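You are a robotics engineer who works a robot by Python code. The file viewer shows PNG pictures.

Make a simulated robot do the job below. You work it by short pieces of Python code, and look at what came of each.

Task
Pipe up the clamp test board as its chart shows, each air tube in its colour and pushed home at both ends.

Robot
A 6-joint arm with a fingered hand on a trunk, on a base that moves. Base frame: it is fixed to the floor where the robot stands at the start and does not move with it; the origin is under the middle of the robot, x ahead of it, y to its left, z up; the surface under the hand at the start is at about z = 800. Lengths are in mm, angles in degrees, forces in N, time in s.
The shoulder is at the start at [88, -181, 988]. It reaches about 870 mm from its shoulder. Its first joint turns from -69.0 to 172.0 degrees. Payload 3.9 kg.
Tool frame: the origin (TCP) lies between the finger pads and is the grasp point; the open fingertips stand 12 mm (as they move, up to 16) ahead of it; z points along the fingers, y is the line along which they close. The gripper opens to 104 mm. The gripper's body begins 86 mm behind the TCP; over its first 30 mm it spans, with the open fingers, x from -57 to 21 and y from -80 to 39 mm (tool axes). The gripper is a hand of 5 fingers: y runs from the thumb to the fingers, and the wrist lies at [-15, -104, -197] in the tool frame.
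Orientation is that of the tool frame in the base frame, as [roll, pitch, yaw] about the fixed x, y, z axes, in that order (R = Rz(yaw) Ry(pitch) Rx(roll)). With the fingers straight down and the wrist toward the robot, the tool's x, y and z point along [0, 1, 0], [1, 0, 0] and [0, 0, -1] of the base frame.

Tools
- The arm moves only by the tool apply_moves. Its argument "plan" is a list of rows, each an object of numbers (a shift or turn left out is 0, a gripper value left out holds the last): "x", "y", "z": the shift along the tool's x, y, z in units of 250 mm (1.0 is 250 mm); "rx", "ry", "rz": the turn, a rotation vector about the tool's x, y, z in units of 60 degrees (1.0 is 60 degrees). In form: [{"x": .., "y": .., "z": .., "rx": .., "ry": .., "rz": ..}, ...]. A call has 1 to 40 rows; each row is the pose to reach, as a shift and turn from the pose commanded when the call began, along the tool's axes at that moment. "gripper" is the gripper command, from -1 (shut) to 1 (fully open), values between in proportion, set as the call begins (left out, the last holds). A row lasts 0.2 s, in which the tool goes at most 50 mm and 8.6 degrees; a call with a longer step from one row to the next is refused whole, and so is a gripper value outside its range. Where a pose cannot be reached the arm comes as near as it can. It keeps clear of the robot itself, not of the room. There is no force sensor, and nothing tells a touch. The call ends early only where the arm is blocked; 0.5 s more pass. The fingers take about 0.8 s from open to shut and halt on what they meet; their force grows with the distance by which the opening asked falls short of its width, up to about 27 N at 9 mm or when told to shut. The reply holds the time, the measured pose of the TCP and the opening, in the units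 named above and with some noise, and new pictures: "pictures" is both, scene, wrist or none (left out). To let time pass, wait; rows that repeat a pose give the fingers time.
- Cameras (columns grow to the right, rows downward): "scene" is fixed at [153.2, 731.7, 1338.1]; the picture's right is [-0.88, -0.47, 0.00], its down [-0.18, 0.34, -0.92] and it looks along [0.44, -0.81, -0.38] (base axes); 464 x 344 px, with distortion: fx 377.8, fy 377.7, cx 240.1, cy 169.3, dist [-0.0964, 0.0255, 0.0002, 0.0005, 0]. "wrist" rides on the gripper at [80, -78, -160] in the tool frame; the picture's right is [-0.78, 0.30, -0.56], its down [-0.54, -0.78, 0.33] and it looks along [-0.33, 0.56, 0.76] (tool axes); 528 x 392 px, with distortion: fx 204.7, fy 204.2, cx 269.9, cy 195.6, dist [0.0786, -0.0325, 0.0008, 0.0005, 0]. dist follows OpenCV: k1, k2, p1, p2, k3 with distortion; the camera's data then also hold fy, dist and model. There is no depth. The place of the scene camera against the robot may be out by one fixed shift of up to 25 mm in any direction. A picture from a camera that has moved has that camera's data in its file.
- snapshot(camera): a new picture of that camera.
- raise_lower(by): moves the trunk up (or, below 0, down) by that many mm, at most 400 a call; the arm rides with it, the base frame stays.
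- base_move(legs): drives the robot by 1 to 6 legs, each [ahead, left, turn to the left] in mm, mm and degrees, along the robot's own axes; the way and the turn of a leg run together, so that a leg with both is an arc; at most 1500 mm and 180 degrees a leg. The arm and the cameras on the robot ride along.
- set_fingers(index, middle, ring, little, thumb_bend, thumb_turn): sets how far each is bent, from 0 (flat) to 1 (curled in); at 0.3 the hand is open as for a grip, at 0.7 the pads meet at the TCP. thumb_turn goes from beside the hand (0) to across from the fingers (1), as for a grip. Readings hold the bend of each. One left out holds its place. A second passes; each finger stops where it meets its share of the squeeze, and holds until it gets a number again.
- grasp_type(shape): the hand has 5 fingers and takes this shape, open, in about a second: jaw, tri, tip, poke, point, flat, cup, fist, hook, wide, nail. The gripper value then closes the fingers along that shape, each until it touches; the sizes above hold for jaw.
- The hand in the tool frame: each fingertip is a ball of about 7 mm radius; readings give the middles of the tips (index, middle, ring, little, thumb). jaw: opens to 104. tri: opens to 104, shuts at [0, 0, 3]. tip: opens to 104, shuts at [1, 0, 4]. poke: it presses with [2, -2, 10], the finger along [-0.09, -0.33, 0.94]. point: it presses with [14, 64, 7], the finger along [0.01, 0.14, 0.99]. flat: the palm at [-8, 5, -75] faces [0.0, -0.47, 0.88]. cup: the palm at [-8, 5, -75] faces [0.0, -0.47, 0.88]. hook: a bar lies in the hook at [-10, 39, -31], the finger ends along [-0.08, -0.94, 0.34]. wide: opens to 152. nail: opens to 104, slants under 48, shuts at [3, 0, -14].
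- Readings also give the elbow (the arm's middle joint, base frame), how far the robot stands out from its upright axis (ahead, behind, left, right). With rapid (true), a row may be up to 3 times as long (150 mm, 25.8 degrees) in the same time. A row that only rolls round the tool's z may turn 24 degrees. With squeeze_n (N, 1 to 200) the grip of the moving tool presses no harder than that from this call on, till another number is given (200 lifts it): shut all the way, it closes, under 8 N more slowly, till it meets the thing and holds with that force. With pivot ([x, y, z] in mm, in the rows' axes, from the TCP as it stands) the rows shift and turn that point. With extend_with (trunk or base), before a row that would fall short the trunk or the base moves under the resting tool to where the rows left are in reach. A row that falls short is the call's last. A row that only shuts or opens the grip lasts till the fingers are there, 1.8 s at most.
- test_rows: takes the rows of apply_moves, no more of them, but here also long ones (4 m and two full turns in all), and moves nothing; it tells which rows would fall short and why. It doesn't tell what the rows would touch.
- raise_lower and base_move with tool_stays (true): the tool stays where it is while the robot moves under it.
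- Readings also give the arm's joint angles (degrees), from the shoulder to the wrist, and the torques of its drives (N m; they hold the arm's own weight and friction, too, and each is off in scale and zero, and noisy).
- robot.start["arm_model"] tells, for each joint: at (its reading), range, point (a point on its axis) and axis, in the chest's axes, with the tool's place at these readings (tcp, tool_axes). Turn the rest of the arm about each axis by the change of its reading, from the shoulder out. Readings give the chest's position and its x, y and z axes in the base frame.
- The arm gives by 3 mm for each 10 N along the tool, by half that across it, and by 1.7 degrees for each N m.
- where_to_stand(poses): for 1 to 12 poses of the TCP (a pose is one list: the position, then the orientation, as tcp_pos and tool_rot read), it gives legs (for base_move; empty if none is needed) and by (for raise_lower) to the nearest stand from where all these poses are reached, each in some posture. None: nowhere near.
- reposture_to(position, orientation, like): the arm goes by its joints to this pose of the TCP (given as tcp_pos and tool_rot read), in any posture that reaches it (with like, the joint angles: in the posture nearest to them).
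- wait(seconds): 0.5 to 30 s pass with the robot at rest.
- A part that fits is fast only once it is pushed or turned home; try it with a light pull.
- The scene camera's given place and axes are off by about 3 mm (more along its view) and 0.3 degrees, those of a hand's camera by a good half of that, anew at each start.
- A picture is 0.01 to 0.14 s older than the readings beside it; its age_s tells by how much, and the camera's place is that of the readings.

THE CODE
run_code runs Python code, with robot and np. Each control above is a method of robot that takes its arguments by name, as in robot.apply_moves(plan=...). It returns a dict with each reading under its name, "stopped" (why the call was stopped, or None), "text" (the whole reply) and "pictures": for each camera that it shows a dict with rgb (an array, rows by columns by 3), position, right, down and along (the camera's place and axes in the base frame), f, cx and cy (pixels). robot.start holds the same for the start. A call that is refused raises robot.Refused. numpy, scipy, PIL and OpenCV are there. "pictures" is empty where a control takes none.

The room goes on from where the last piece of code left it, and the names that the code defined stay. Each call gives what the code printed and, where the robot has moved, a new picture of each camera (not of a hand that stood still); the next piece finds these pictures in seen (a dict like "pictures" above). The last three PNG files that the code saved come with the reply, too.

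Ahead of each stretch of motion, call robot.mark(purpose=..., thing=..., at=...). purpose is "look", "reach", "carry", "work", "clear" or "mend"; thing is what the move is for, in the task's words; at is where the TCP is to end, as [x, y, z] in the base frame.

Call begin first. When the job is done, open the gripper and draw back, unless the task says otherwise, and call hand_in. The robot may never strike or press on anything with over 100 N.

Request:
begin()

```text
The code runs in /workdir/runs/start0.
time_s: 0.0
tcp_pos: [458.0, -403.5, 1127.9]
tool_rot: [-180.0, -0.2, 89.9]
opening: 103.8
shape: jaw
bend: [0.3, 0.3, 0.3, 0.3, 0.3, 0.97]
fingertips: [[6.5, 57.6, 2.7], [-11.4, 58.4, 3.7], [-27.6, 59.3, 0.0], [-42.3, 56.3, -19.3], [0.4, -59.3, 2.1]]
joint angles: [31.8, 146.8, 0.0, 98.9, 144.2, -60.0, 5.6]
joint torques: [5.56, 8.44, -0.09, -5.83, -0.9, 0.73, 0.04]
elbow: [49.3, -364.4, 1262.8]
trunk travel left (down, up): [-114.0, 343.0]
robot x, y, heading: [-1.8, -0.3, -0.1]
stands out: [534.0, 284.0, 284.0, 466.0]
chest position: [53.0, -3.4, 999.2]
chest axes: [[0.9533, 0.001, -0.3021], [0.0, 1.0, 0.0033], [0.3022, -0.0031, 0.9533]]
at 0 s; pictures: scene, wrist
```

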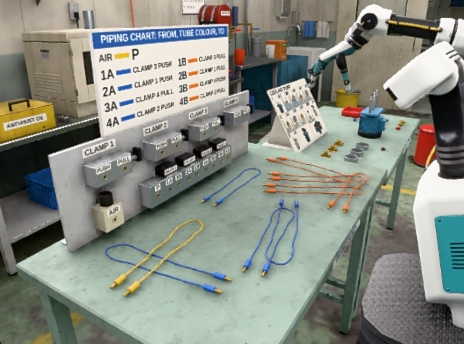

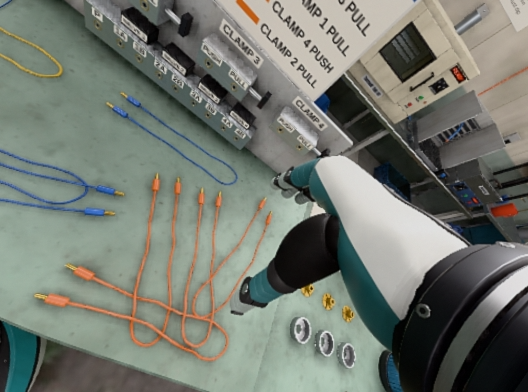

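```python
import numpy as np, cv2, os
from PIL import Image
print(os.getcwd())
print({k:(v if k!='pictures' else None) for k,v in robot.start.items() if k!='text'})
for k,p in robot.start['pictures'].items():
    print(k,{a:b for a,b in p.items() if a!='rgb'})
def up(img,name,box=None,s=4):
    im=Image.fromarray(img)
    if box: im=im.crop(box)
    im=im.resize((int(im.width*s),int(im.height*s)),Image.LANCZOS)
    im.save(name)
P=robot.start['pictures']
up(P['scene']['rgb'],'a.png',(80,15,250,145),7)
up(P['scene']['rgb'],'b.png',(30,70,400,320),4)
up(P['wrist']['rgb'],'c.png',None,3)
```

```text
/workdir/runs/start0
{'stopped': None, 'time_s': 0.0, 'tcp_pos': [458.0, -403.5, 1127.9], 'tool_rot': [-180.0, -0.2, 89.9], 'opening': 103.8, 'shape': 'jaw', 'bend': [0.3, 0.3, 0.3, 0.3, 0.3, 0.97], 'fingertips': [[6.5, 57.6, 2.7], [-11.4, 58.4, 3.7], [-27.6, 59.3, 0.0], [-42.3, 56.3, -19.3], [0.4, -59.3, 2.1]], 'joint angles': [31.8, 146.8, 0.0, 98.9, 144.2, -60.0, 5.6], 'joint torques': [5.56, 8.44, -0.09, -5.83, -0.9, 0.73, 0.04], 'elbow': [49.3, -364.4, 1262.8], 'trunk travel left (down, up)': [-114.0, 343.0], 'robot x, y, heading': [-1.8, -0.3, -0.1], 'stands out': [534.0, 284.0, 284.0, 466.0], 'chest position': [53.0, -3.4, 999.2], 'chest axes': [[0.9533, 0.001, -0.3021], [0.0, 1.0, 0.0033], [0.3022, -0.0031, 0.9533]], 'pictures': None, 'arm_model': {'at': [31.83, 146.8, 0.0, 98.93, 144.2, -59.97, 5.6], 'range': [[-66.0, 170.0], [-23.0, 147.0], [0.0, 0.0], [2.0, 144.0], [-164.0, 164.0], [-115.0, 115.0], [-172.0, 172.0]], 'point': [[37.8, -108.4, 1.0], [37.7, -178.1, 1.2], [-6.3, -232.2, 71.9], [-83.6, -358.4, 252.5], [-4.7, -366.2, 316.0], [185.6, -410.0, 406.1], [230.4, -410.2, 374.3]], 'axis': [[-0.001, -1.0, 0.0031], [-0.8487, -0.0008, -0.5289], [0.0, 0.0, 0.0], [-0.2888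, 0.8385, 0.4621], [0.9071, 0.0854, 0.4121], [0.0552, -0.9949, 0.0846], [0.8152, -0.004, -0.5792]], 'slides': [False, False, False, False, False, False, False], 'tcp': [344.8, -396.0, 249.6], 'tool_axes': [[0.0013, 1.0, -0.0051], [0.9532, 0.0003, 0.3025], [0.3025, -0.0053, -0.9531]]}}
scene {'position': array([ 153.2,  731.7, 1338.1]), 'right': array([-0.8802, -0.4745,  0.    ]), 'down': array([-0.1813,  0.3364, -0.9241]), 'along': array([ 0.4385, -0.8134, -0.3821]), 'f': 377.8, 'cx': 240.1, 'cy': 169.3, 'fy': 377.7, 'dist': array([-0.0964,  0.0255,  0.0002,  0.0005,  0.    ]), 'model': 'radial', 'age_s': 0.1}
wrist {'position': array([ 381.8, -322.7, 1287.9]), 'right': array([ 0.2972, -0.7776,  0.5539]), 'down': array([-0.7771, -0.5341, -0.3329]), 'along': array([ 0.5547, -0.3315, -0.7631]), 'f': 204.7, 'cx': 269.9, 'cy': 195.6, 'fy': 204.2, 'dist': array([ 0.0786, -0.0325,  0.0008,  0.0005,  0.    ]), 'model': 'radial', 'age_s': 0.031}
at 0 s; pictures: a.png, b.png, c.png
```

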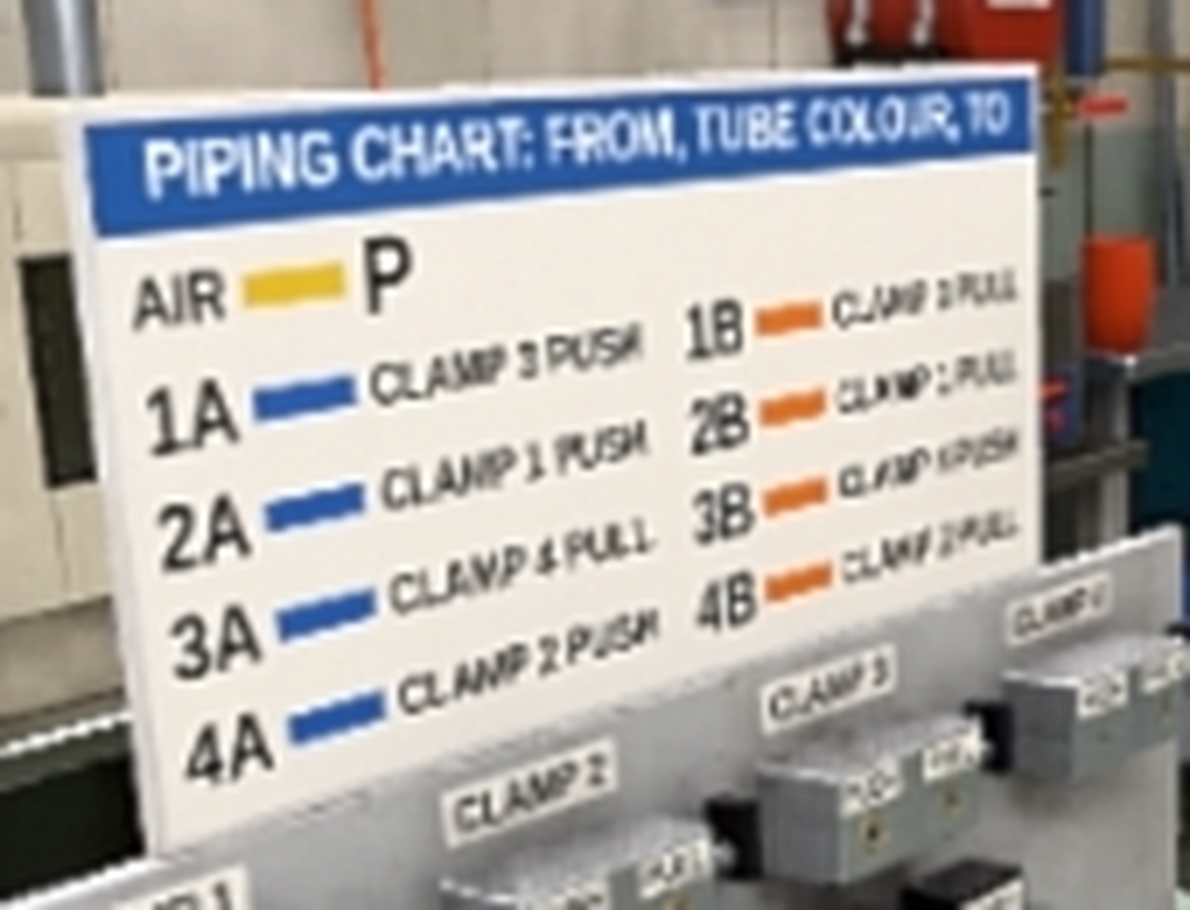

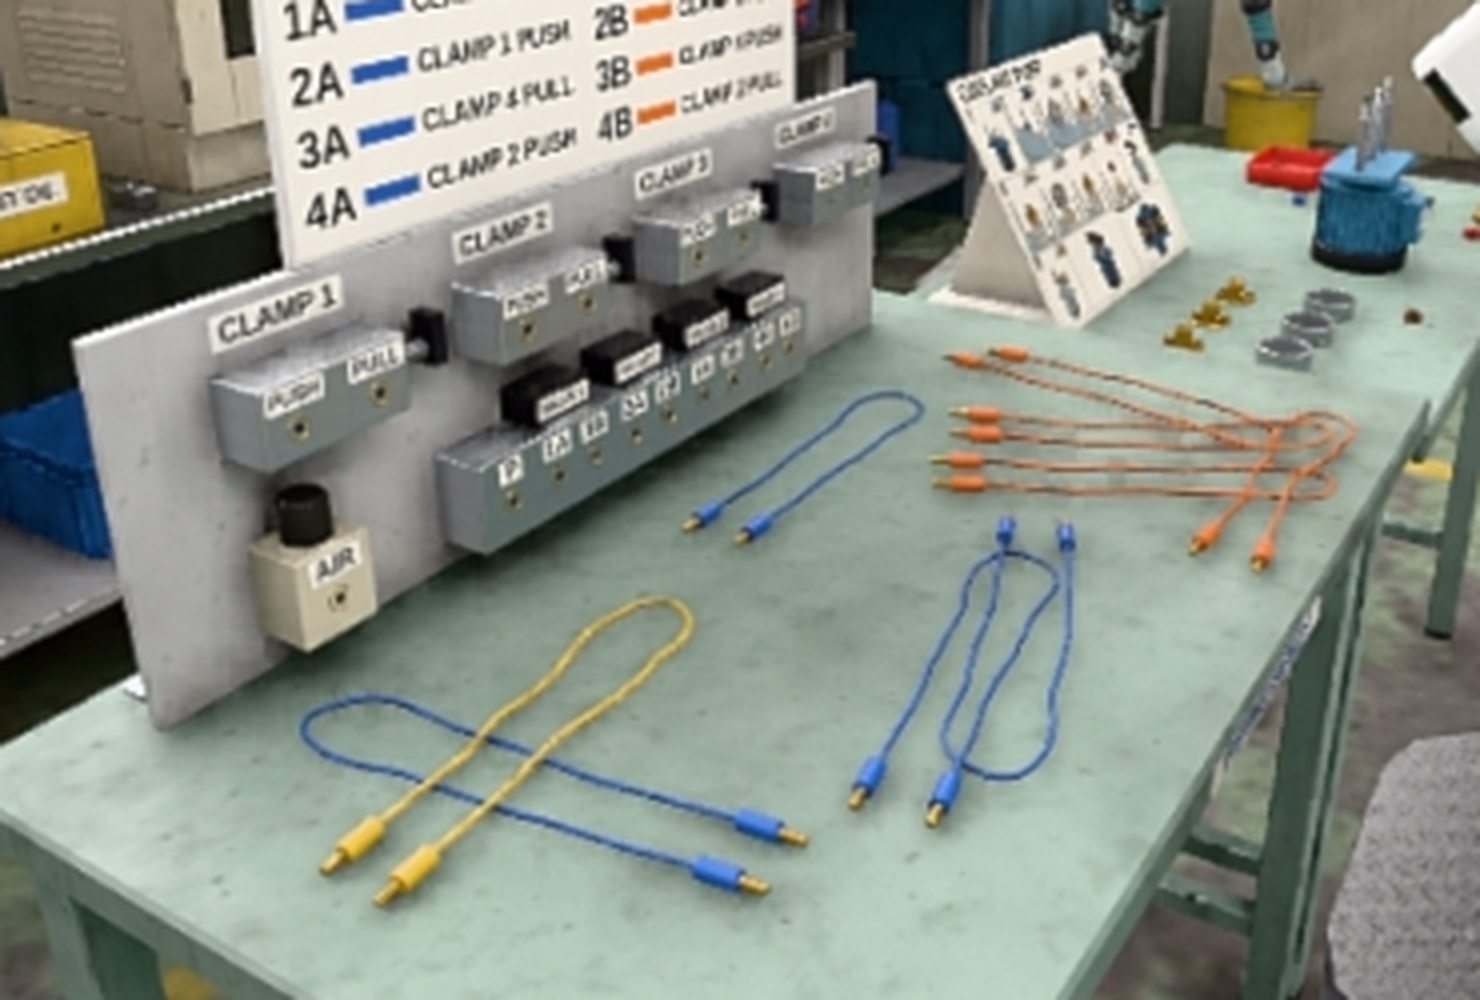

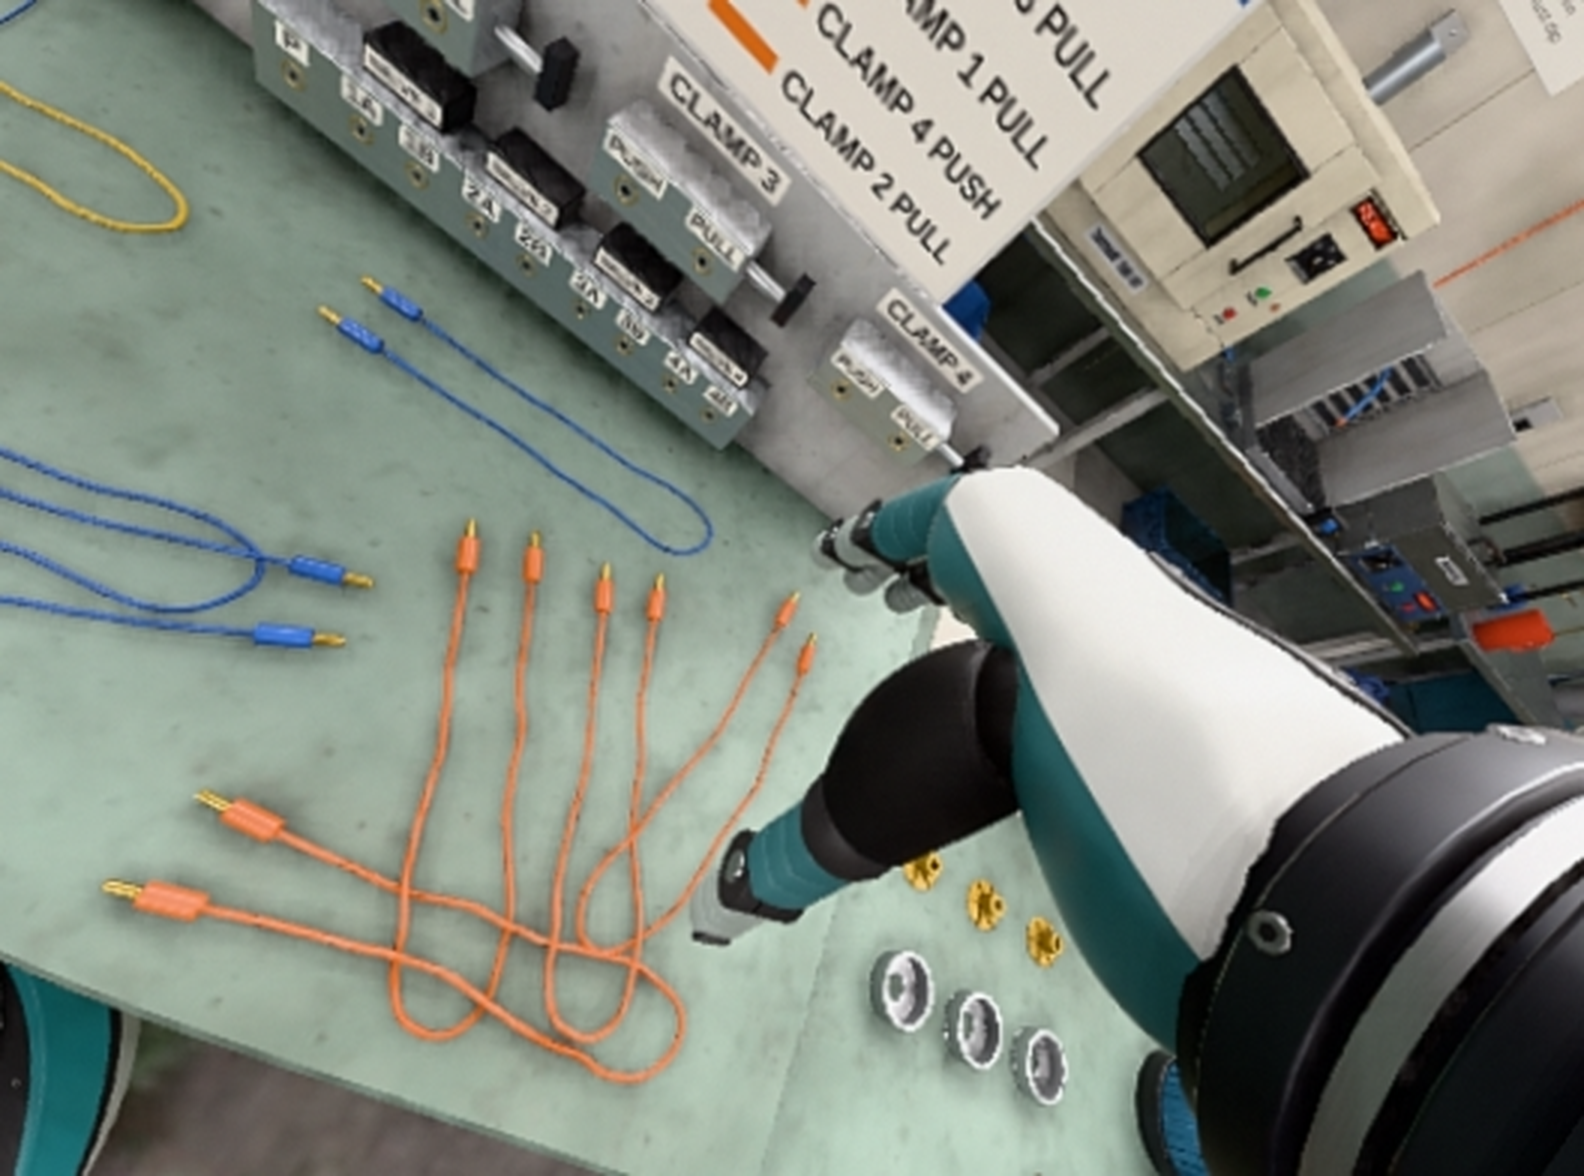

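```python
from scipy.spatial.transform import Rotation as Rot
import time
def Kof(c): return np.array([[c['f'],0,c['cx']],[0,c.get('fy',c['f']),c['cy']],[0,0,1.]])
def Rof(c): return np.array([c['right'],c['down'],c['along']],float)
def proj(c,X):
    X=np.atleast_2d(np.array(X,float))
    Y=(X-c['position'])@Rof(c).T
    x=Y[:,0]/Y[:,2]; y=Y[:,1]/Y[:,2]
    k1,k2,p1,p2,k3=c['dist']; r2=x*x+y*y
    d=1+k1*r2+k2*r2**2+k3*r2**3
    xd=x*d+2*p1*x*y+p2*(r2+2*x*x); yd=y*d+p1*(r2+2*y*y)+2*p2*x*y
    uv=np.stack([c['f']*xd+c['cx'],c['fy']*yd+c['cy']],1)
    uv[(Y[:,2]<=0)|(r2>3.2)]=-1e4
    return uv
def ray(c,uv):
    uv=np.array(uv,float).reshape(-1,1,2)
    n=cv2.undistortPointsIter(uv,Kof(c),np.array(c['dist'],float),None,None,(3,100,1e-10)).reshape(-1,2)
    d=np.c_[n,np.ones(len(n))]@Rof(c)
    return d/np.linalg.norm(d,axis=1,keepdims=True)
def onz(c,uv,z):
    d=ray(c,uv); t=(z-c['position'][2])/d[:,2]
    return c['position']+d*t[:,None]
def tri(obs):
    A=np.zeros((3,3));b=np.zeros(3)
    for c,uv in obs:
        d=ray(c,uv)[0];M=np.eye(3)-np.outer(d,d);A+=M;b+=M@c['position']
    X=np.linalg.solve(A,b)
    return X,[np.round(proj(c,X)[0]-uv,1) for c,uv in obs]
def avg(cam,n=6):
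    ps=[robot.snapshot(camera=cam)['pictures'][cam] for i in range(n)]
    c=dict(ps[-1]); c['rgb']=np.mean([p['rgb'].astype(float) for p in ps],0).round().astype(np.uint8)
    for k in ['position','right','down','along']: c[k]=np.mean([p[k] for p in ps],0)
    return c
def ortho(c,o,ex,ey,w,h,s):
    o=np.array(o,float);ex=np.array(ex,float);ey=np.array(ey,float)
    jj,ii=np.meshgrid(np.arange(int(w*s)),np.arange(int(h*s)))
    X=o+jj[...,None]/s*ex+ii[...,None]/s*ey
    uv=proj(c,X.reshape(-1,3)).reshape(jj.shape+(2,)).astype(np.float32)
    return cv2.remap(c['rgb'],uv[...,0],uv[...,1],cv2.INTER_CUBIC)
def crop(c,box,s,name,pts=None,grid=10):
    x0,y0,x1,y1=box
    M=np.array([[s,0,-x0*s],[0,s,-y0*s]],float)
    im=cv2.warpAffine(c['rgb'],M,(int((x1-x0)*s),int((y1-y0)*s)),flags=cv2.INTER_CUBIC)
    if grid:
        for x in range(int(np.ceil(x0/grid))*grid,int(x1),grid):
            cv2.line(im,(int((x-x0)*s),0),(int((x-x0)*s),8),(255,0,0),1); cv2.putText(im,str(x),(int((x-x0)*s)-12,20),0,0.4,(255,0,0),1)
        for y in range(int(np.ceil(y0/grid))*grid,int(y1),grid):
            cv2.line(im,(0,int((y-y0)*s)),(8,int((y-y0)*s)),(255,0,0),1); cv2.putText(im,str(y),(10,int((y-y0)*s)+4),0,0.4,(255,0,0),1)
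    if pts is not None:
        for p in pts:
            cv2.drawMarker(im,(int(round((p[0]-x0)*s)),int(round((p[1]-y0)*s))),(255,0,255),cv2.MARKER_CROSS,9,1)
    if name: Image.fromarray(im).save(name)
    return im
t=time.time()
S0=avg('scene',10);W0=avg('wrist',10)
print(time.time()-t)
r=robot.snapshot(camera='wrist');print(r['text'])
crop(S0,(70,125,180,235),11,'a.png')
crop(S0,(160,95,270,205),11,'b.png')
crop(W0,(80,0,330,170),6,'c.png')
```

```text
11.155236005783081
taken
at 0 s; pictures: a.png, b.png, c.png
```

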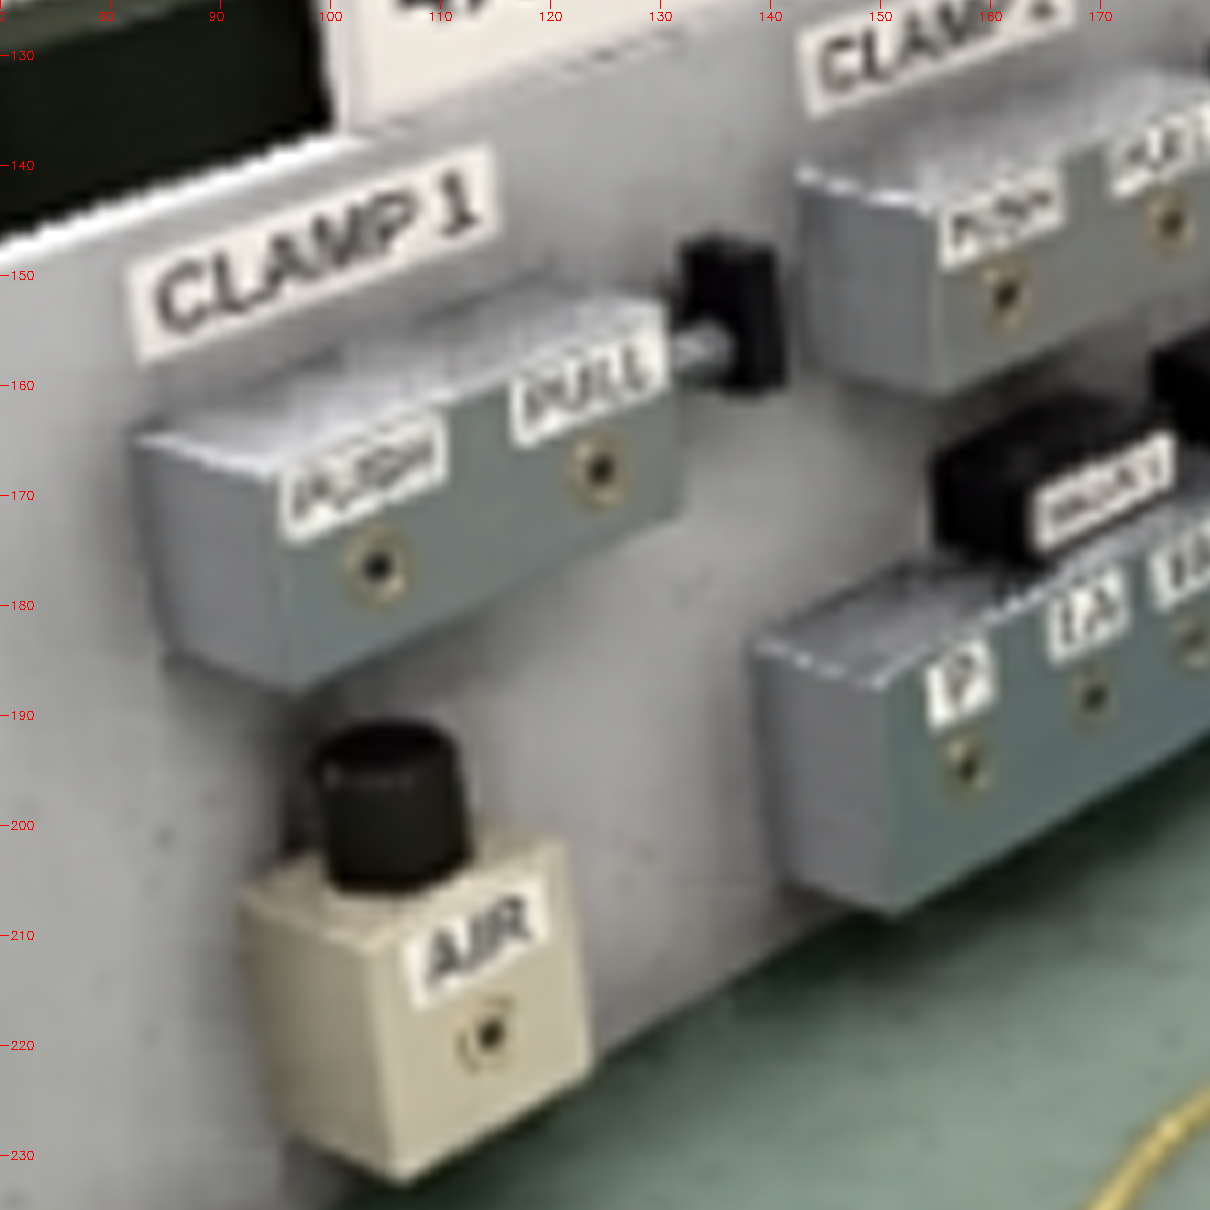

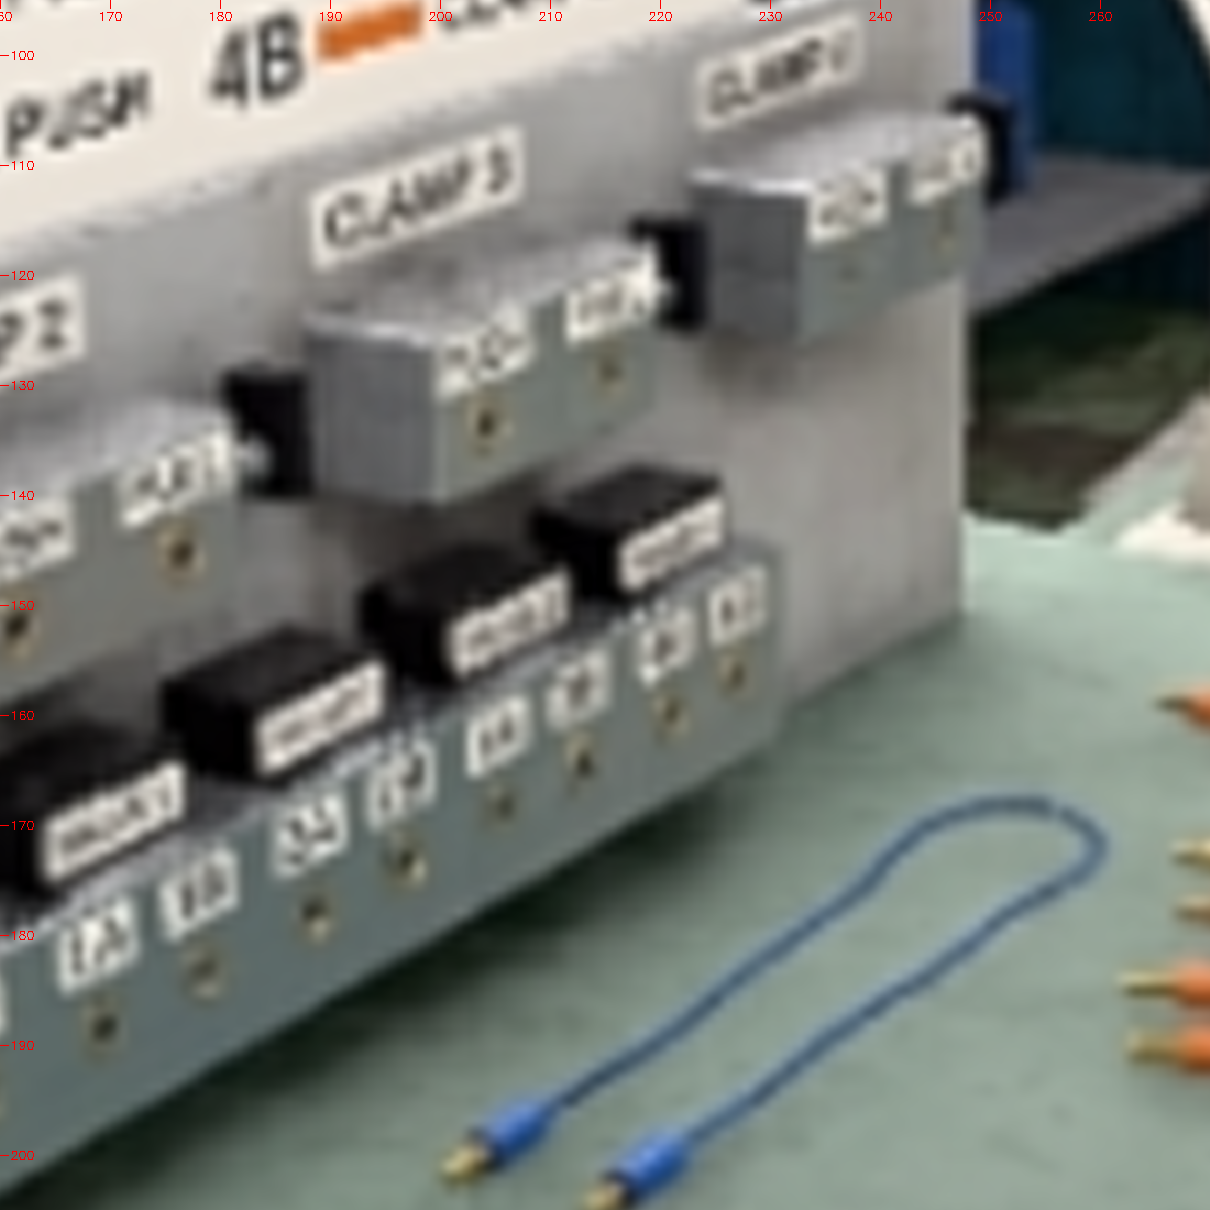

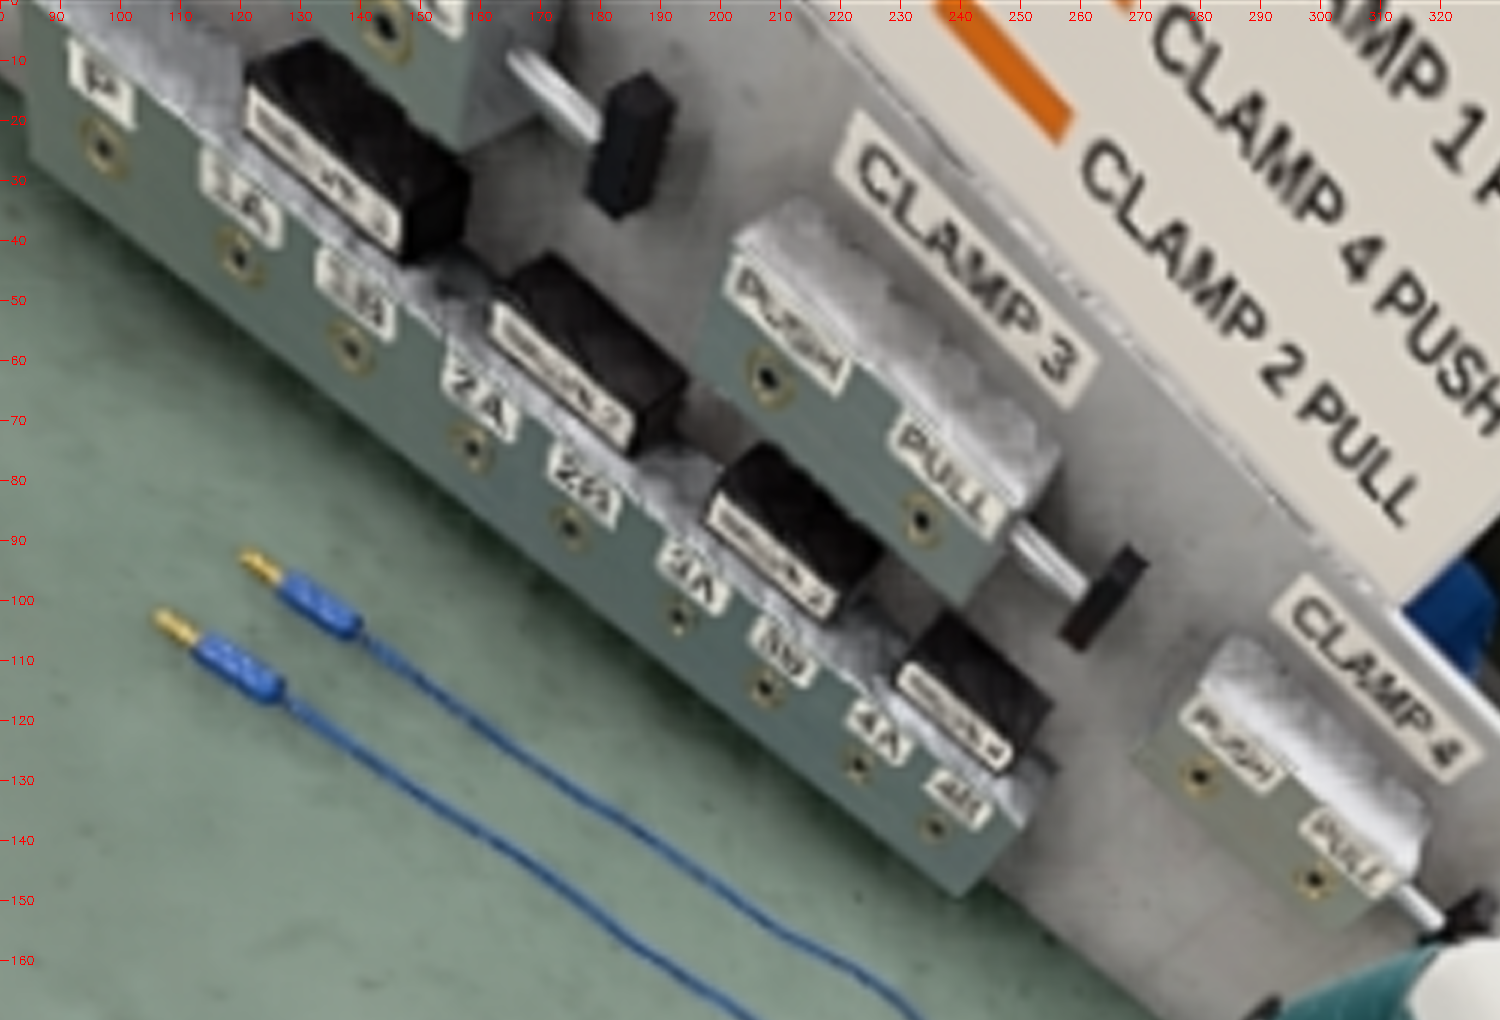

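```python
sA=lambda x,y:(70+x/11,125+y/11)
sB=lambda x,y:(160+x/11,95+y/11)
wC=lambda x,y:(80+x/6,y/6)
spx={'C1PUSH':sA(378,567),'C1PULL':sA(599,468),'C2PUSH':sA(1006,294),'C2PULL':sB(181,553),'C3PUSH':sB(486,423),'C3PULL':sB(610,370),'C4PUSH':sB(850,272),'C4PULL':sB(947,232),
'AIR':sA(490,1034),'P':sA(967,767),'1A':sB(104,1026),'1B':sB(204,973),'2A':sB(315,916),'2B':sB(405,862),'3A':sB(503,805),'3B':sB(583,762),'4A':sB(672,714),'4B':sB(736,675)}
wpx={'C2PULL':wC(386,26),'C3PUSH':wC(768,378),'C3PULL':wC(922,521),'C4PUSH':wC(1200,777),'C4PULL':wC(1315,880),'P':wC(103,148),'1A':wC(239,258),'1B':wC(352,350),'2A':wC(472,448),'2B':wC(570,528),'3A':wC(678,617),'3B':wC(765,689),'4A':wC(858,765),'4B':wC(935,828)}
for k in wpx:
    X,e=tri([(S0,spx[k]),(W0,wpx[k])]);print(k,X.round(1),e)
crop(S0,(255,140,385,225),11,'a.png')
crop(W0,(20,160,290,375),5.5,'b.png')
crop(S0,(95,205,315,305),7,'c.png')
```

```text
C2PULL [801.5 -88.  984.4] [array([0.7, 1. ]), array([ 0.7, -2.1])]
C3PUSH [ 793.9 -222.   984.5] [array([0.7, 1. ]), array([ 0.8, -1.8])]
C3PULL [ 791.1 -285.3  984.2] [array([0.7, 1. ]), array([ 0.9, -1.8])]
C4PUSH [ 782.5 -418.6  984.5] [array([0.6, 0.8]), array([ 0.8, -1.3])]
C4PULL [ 779.9 -481.7  984.1] [array([0.5, 0.7]), array([ 0.7, -1.2])]
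P [806.2   4.2 865.1] [array([0.7, 0.8]), array([ 0.5, -1.5])]
1A [803.4 -44.7 865.5] [array([0.7, 0.8]), array([ 0.5, -1.4])]
1B [801.9 -86.3 864.7] [array([0.6, 0.7]), array([ 0.5, -1.3])]
2A [ 799.  -133.6  864.4] [array([0.5, 0.6]), array([ 0.4, -1. ])]
2B [ 796.1 -174.8  865.8] [array([0.6, 0.6]), array([ 0.5, -1.1])]
3A [ 793.4 -222.8  866.5] [array([0.7, 0.7]), array([ 0.5, -1.2])]
3B [ 791.1 -264.1  866.3] [array([0.6, 0.7]), array([ 0.5, -1.1])]
4A [ 787.7 -310.9  867. ] [array([0.6, 0.6]), array([ 0.5, -1. ])]
4B [ 787.6 -352.   866. ] [array([0.7, 0.7]), array([ 0.6, -1.2])]
at 0 s; pictures: a.png, b.png, c.png
```

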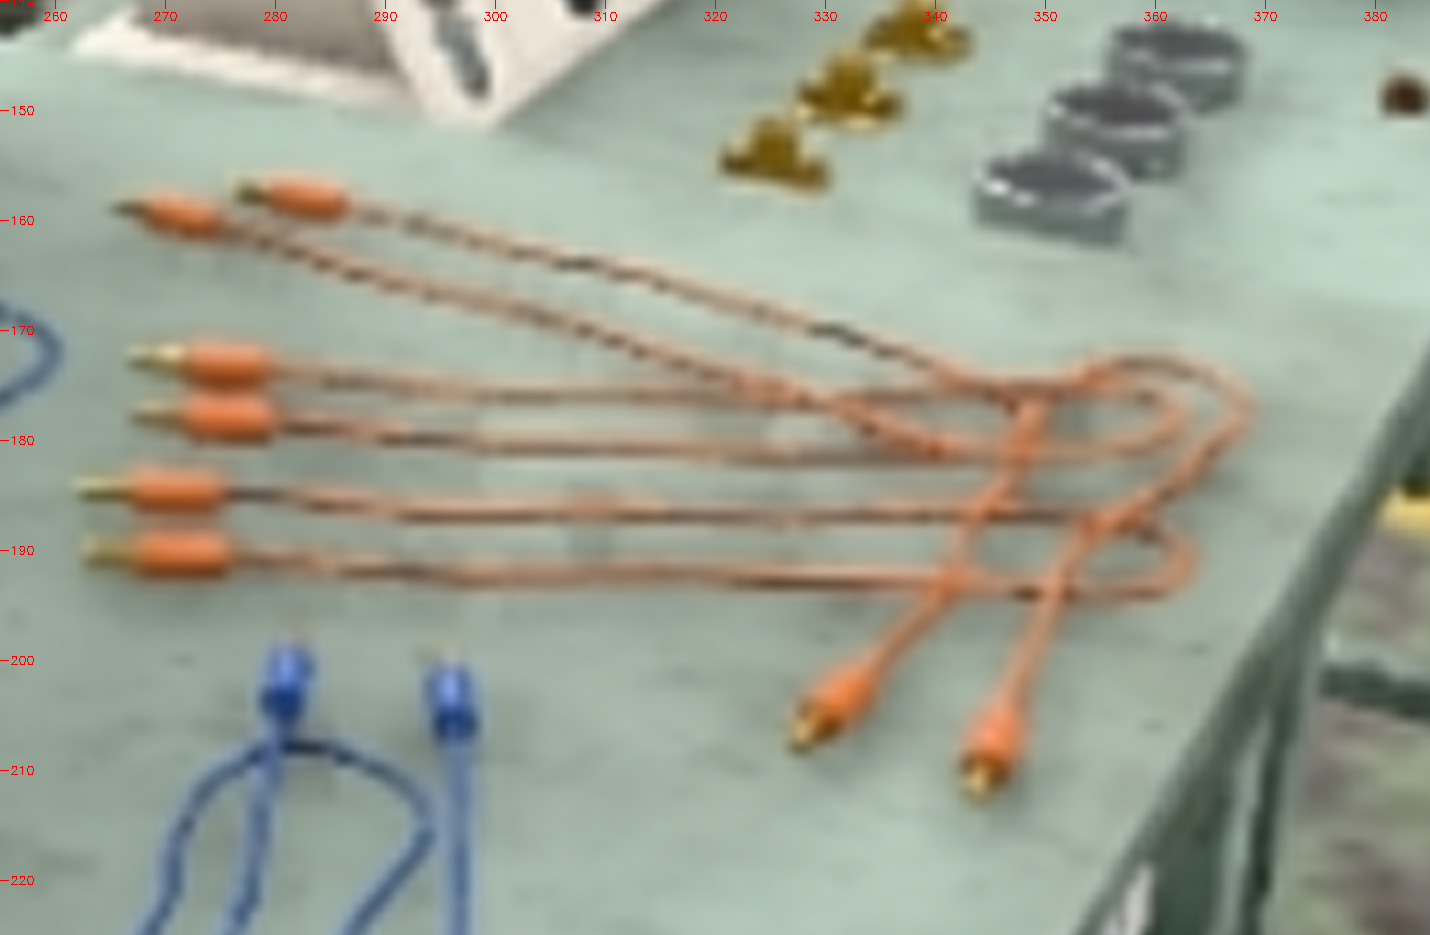

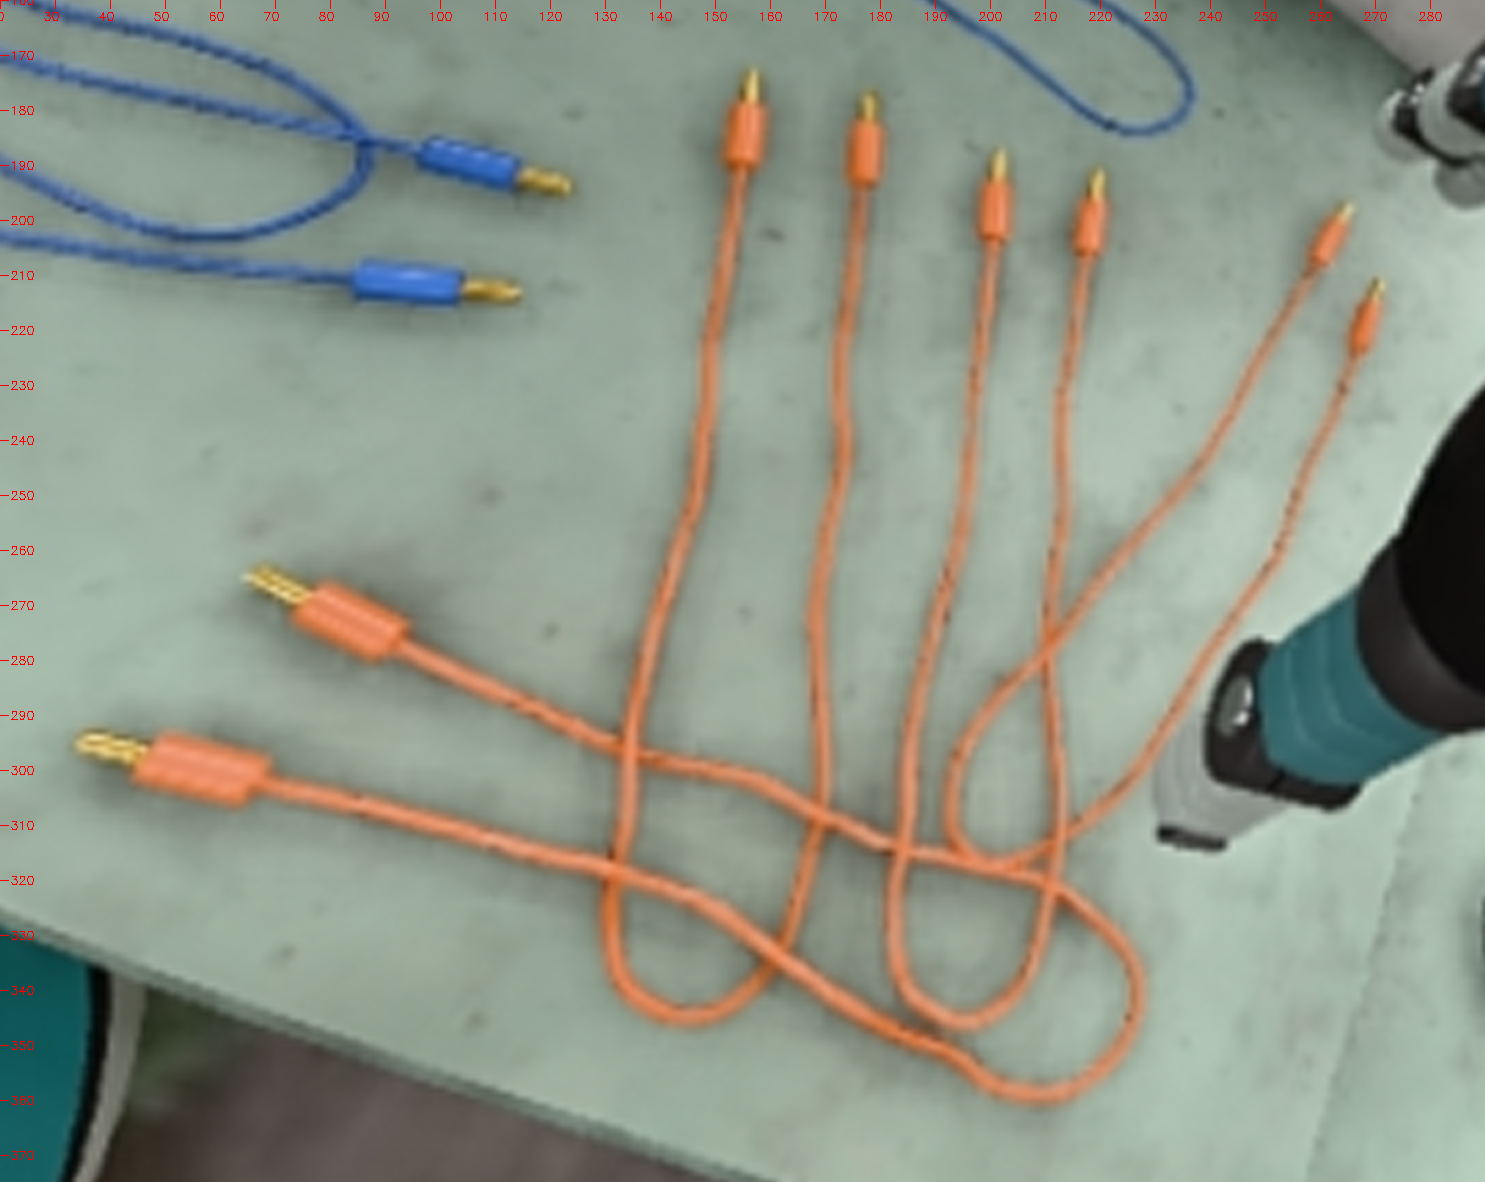

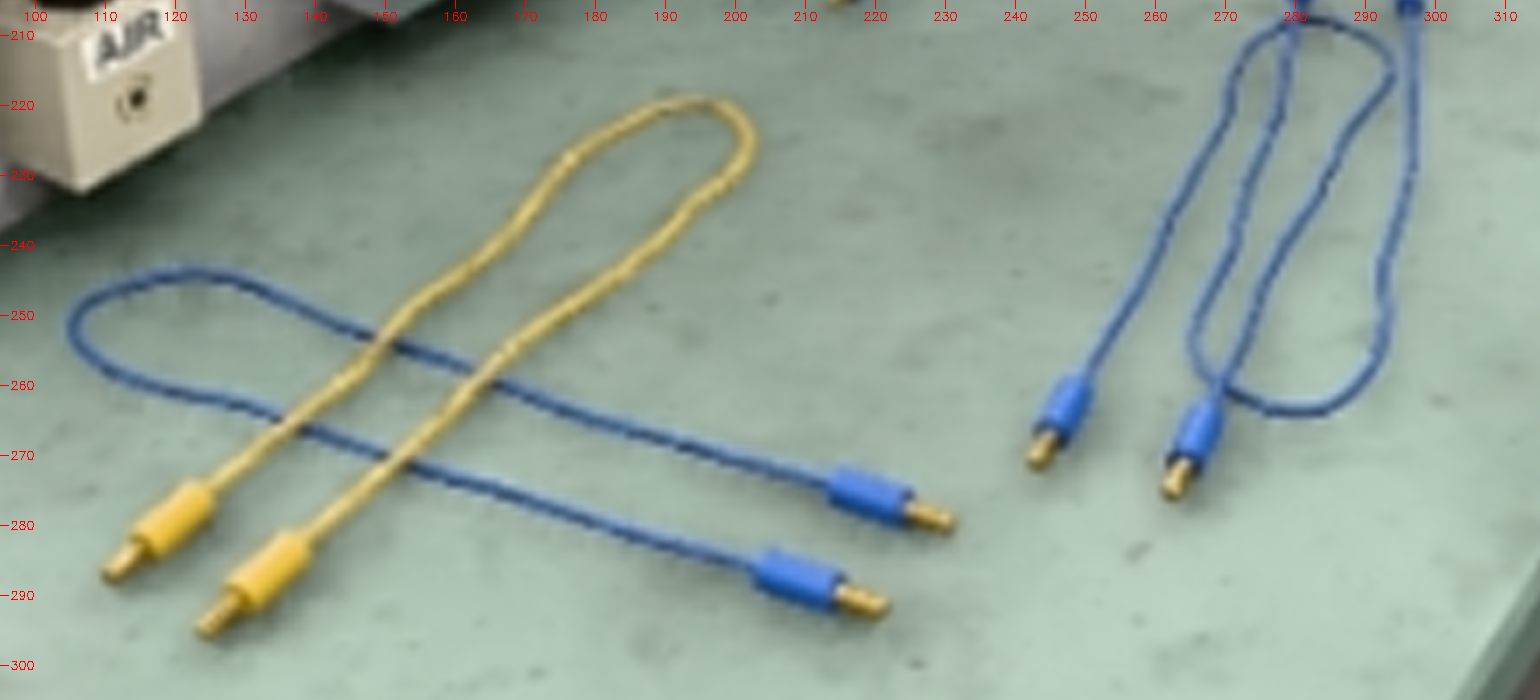

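```python
sD=lambda x,y:(255+x/11,140+y/11)
wD=lambda x,y:(20+x/5.5,160+y/5.5)
pairs=[(sD(180,553),wD(745,135)),(sD(176,490),wD(866,152)),(sD(228,418),wD(996,210)),(sD(225,364),wD(1091,226)),(sD(180,215),wD(1330,243)),(sD(306,200),wD(1366,325)),(sD(838,700),wD(352,621)),(sD(993,748),wD(202,769)),(sD(287,685),wD(470,164)),(sD(452,700),wD(408,283)),(sB(512,1130),wC(320,605)),(sB(652,1168),wC(238,668))]
for a,b in pairs:
    X,e=tri([(S0,a),(W0,b)]);print(X.round(1),e)
def topview(c,z,name,x1=900,y1=500,w=1100,h=620,s=1.4):
    im=ortho(c,[x1,y1,z],[0,-1,0],[-1,0,0],w,h,s)
    for y in range(int(y1//50*50),int(y1-w),-50):
        cv2.line(im,(int((y1-y)*s),0),(int((y1-y)*s),10),(255,0,0),1);cv2.putText(im,str(y),(int((y1-y)*s)-12,24),0,0.4,(255,0,0),1)
    for x in range(int(x1//50*50),int(x1-h),-50):
        cv2.line(im,(0,int((x1-x)*s)),(10,int((x1-x)*s)),(255,0,0),1);cv2.putText(im,str(x),(12,int((x1-x)*s)+4),0,0.4,(255,0,0),1)
    if name: Image.fromarray(im).save(name)
    return im
topview(S0,805,'a.png');topview(W0,805,'b.png');
```

```text
[ 577.4 -267.2  818.5] [array([0.5, 0.2]), array([ 0.3, -0.7])]
[ 596.1 -305.7  818.8] [array([0.4, 0.2]), array([ 0.3, -0.6])]
[ 603.1 -361.3  819.1] [array([0.4, 0.2]), array([ 0.3, -0.6])]
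[ 620.5 -400.2  819. ] [array([0.5, 0.3]), array([ 0.3, -0.7])]
[ 684.9 -512.3  819.4] [array([0.7, 0.5]), array([ 0.4, -1.1])]
[ 653.4 -547.7  819.7] [array([0.5, 0.2]), array([ 0.3, -0.7])]
[ 386.4 -270.4  817.2] [array([-0.2, -0. ]), array([-0.2,  0.3])]
[ 342.9 -264.6  816.2] [array([-0.3, -0. ]), array([-0.3,  0.7])]
[ 520.1 -208.2  817.2] [array([0.3, 0.1]), array([ 0.3, -0.4])]
[ 477.2 -219.9  817.9] [array([0.2, 0.1]), array([ 0.2, -0.4])]
[ 728.4 -123.8  818.8] [array([0.5, 0.5]), array([ 0.4, -0.9])]
[ 683.7 -123.7  818.6] [array([0.4, 0.3]), array([ 0.3, -0.6])]
at 0 s; pictures: a.png, b.png
```

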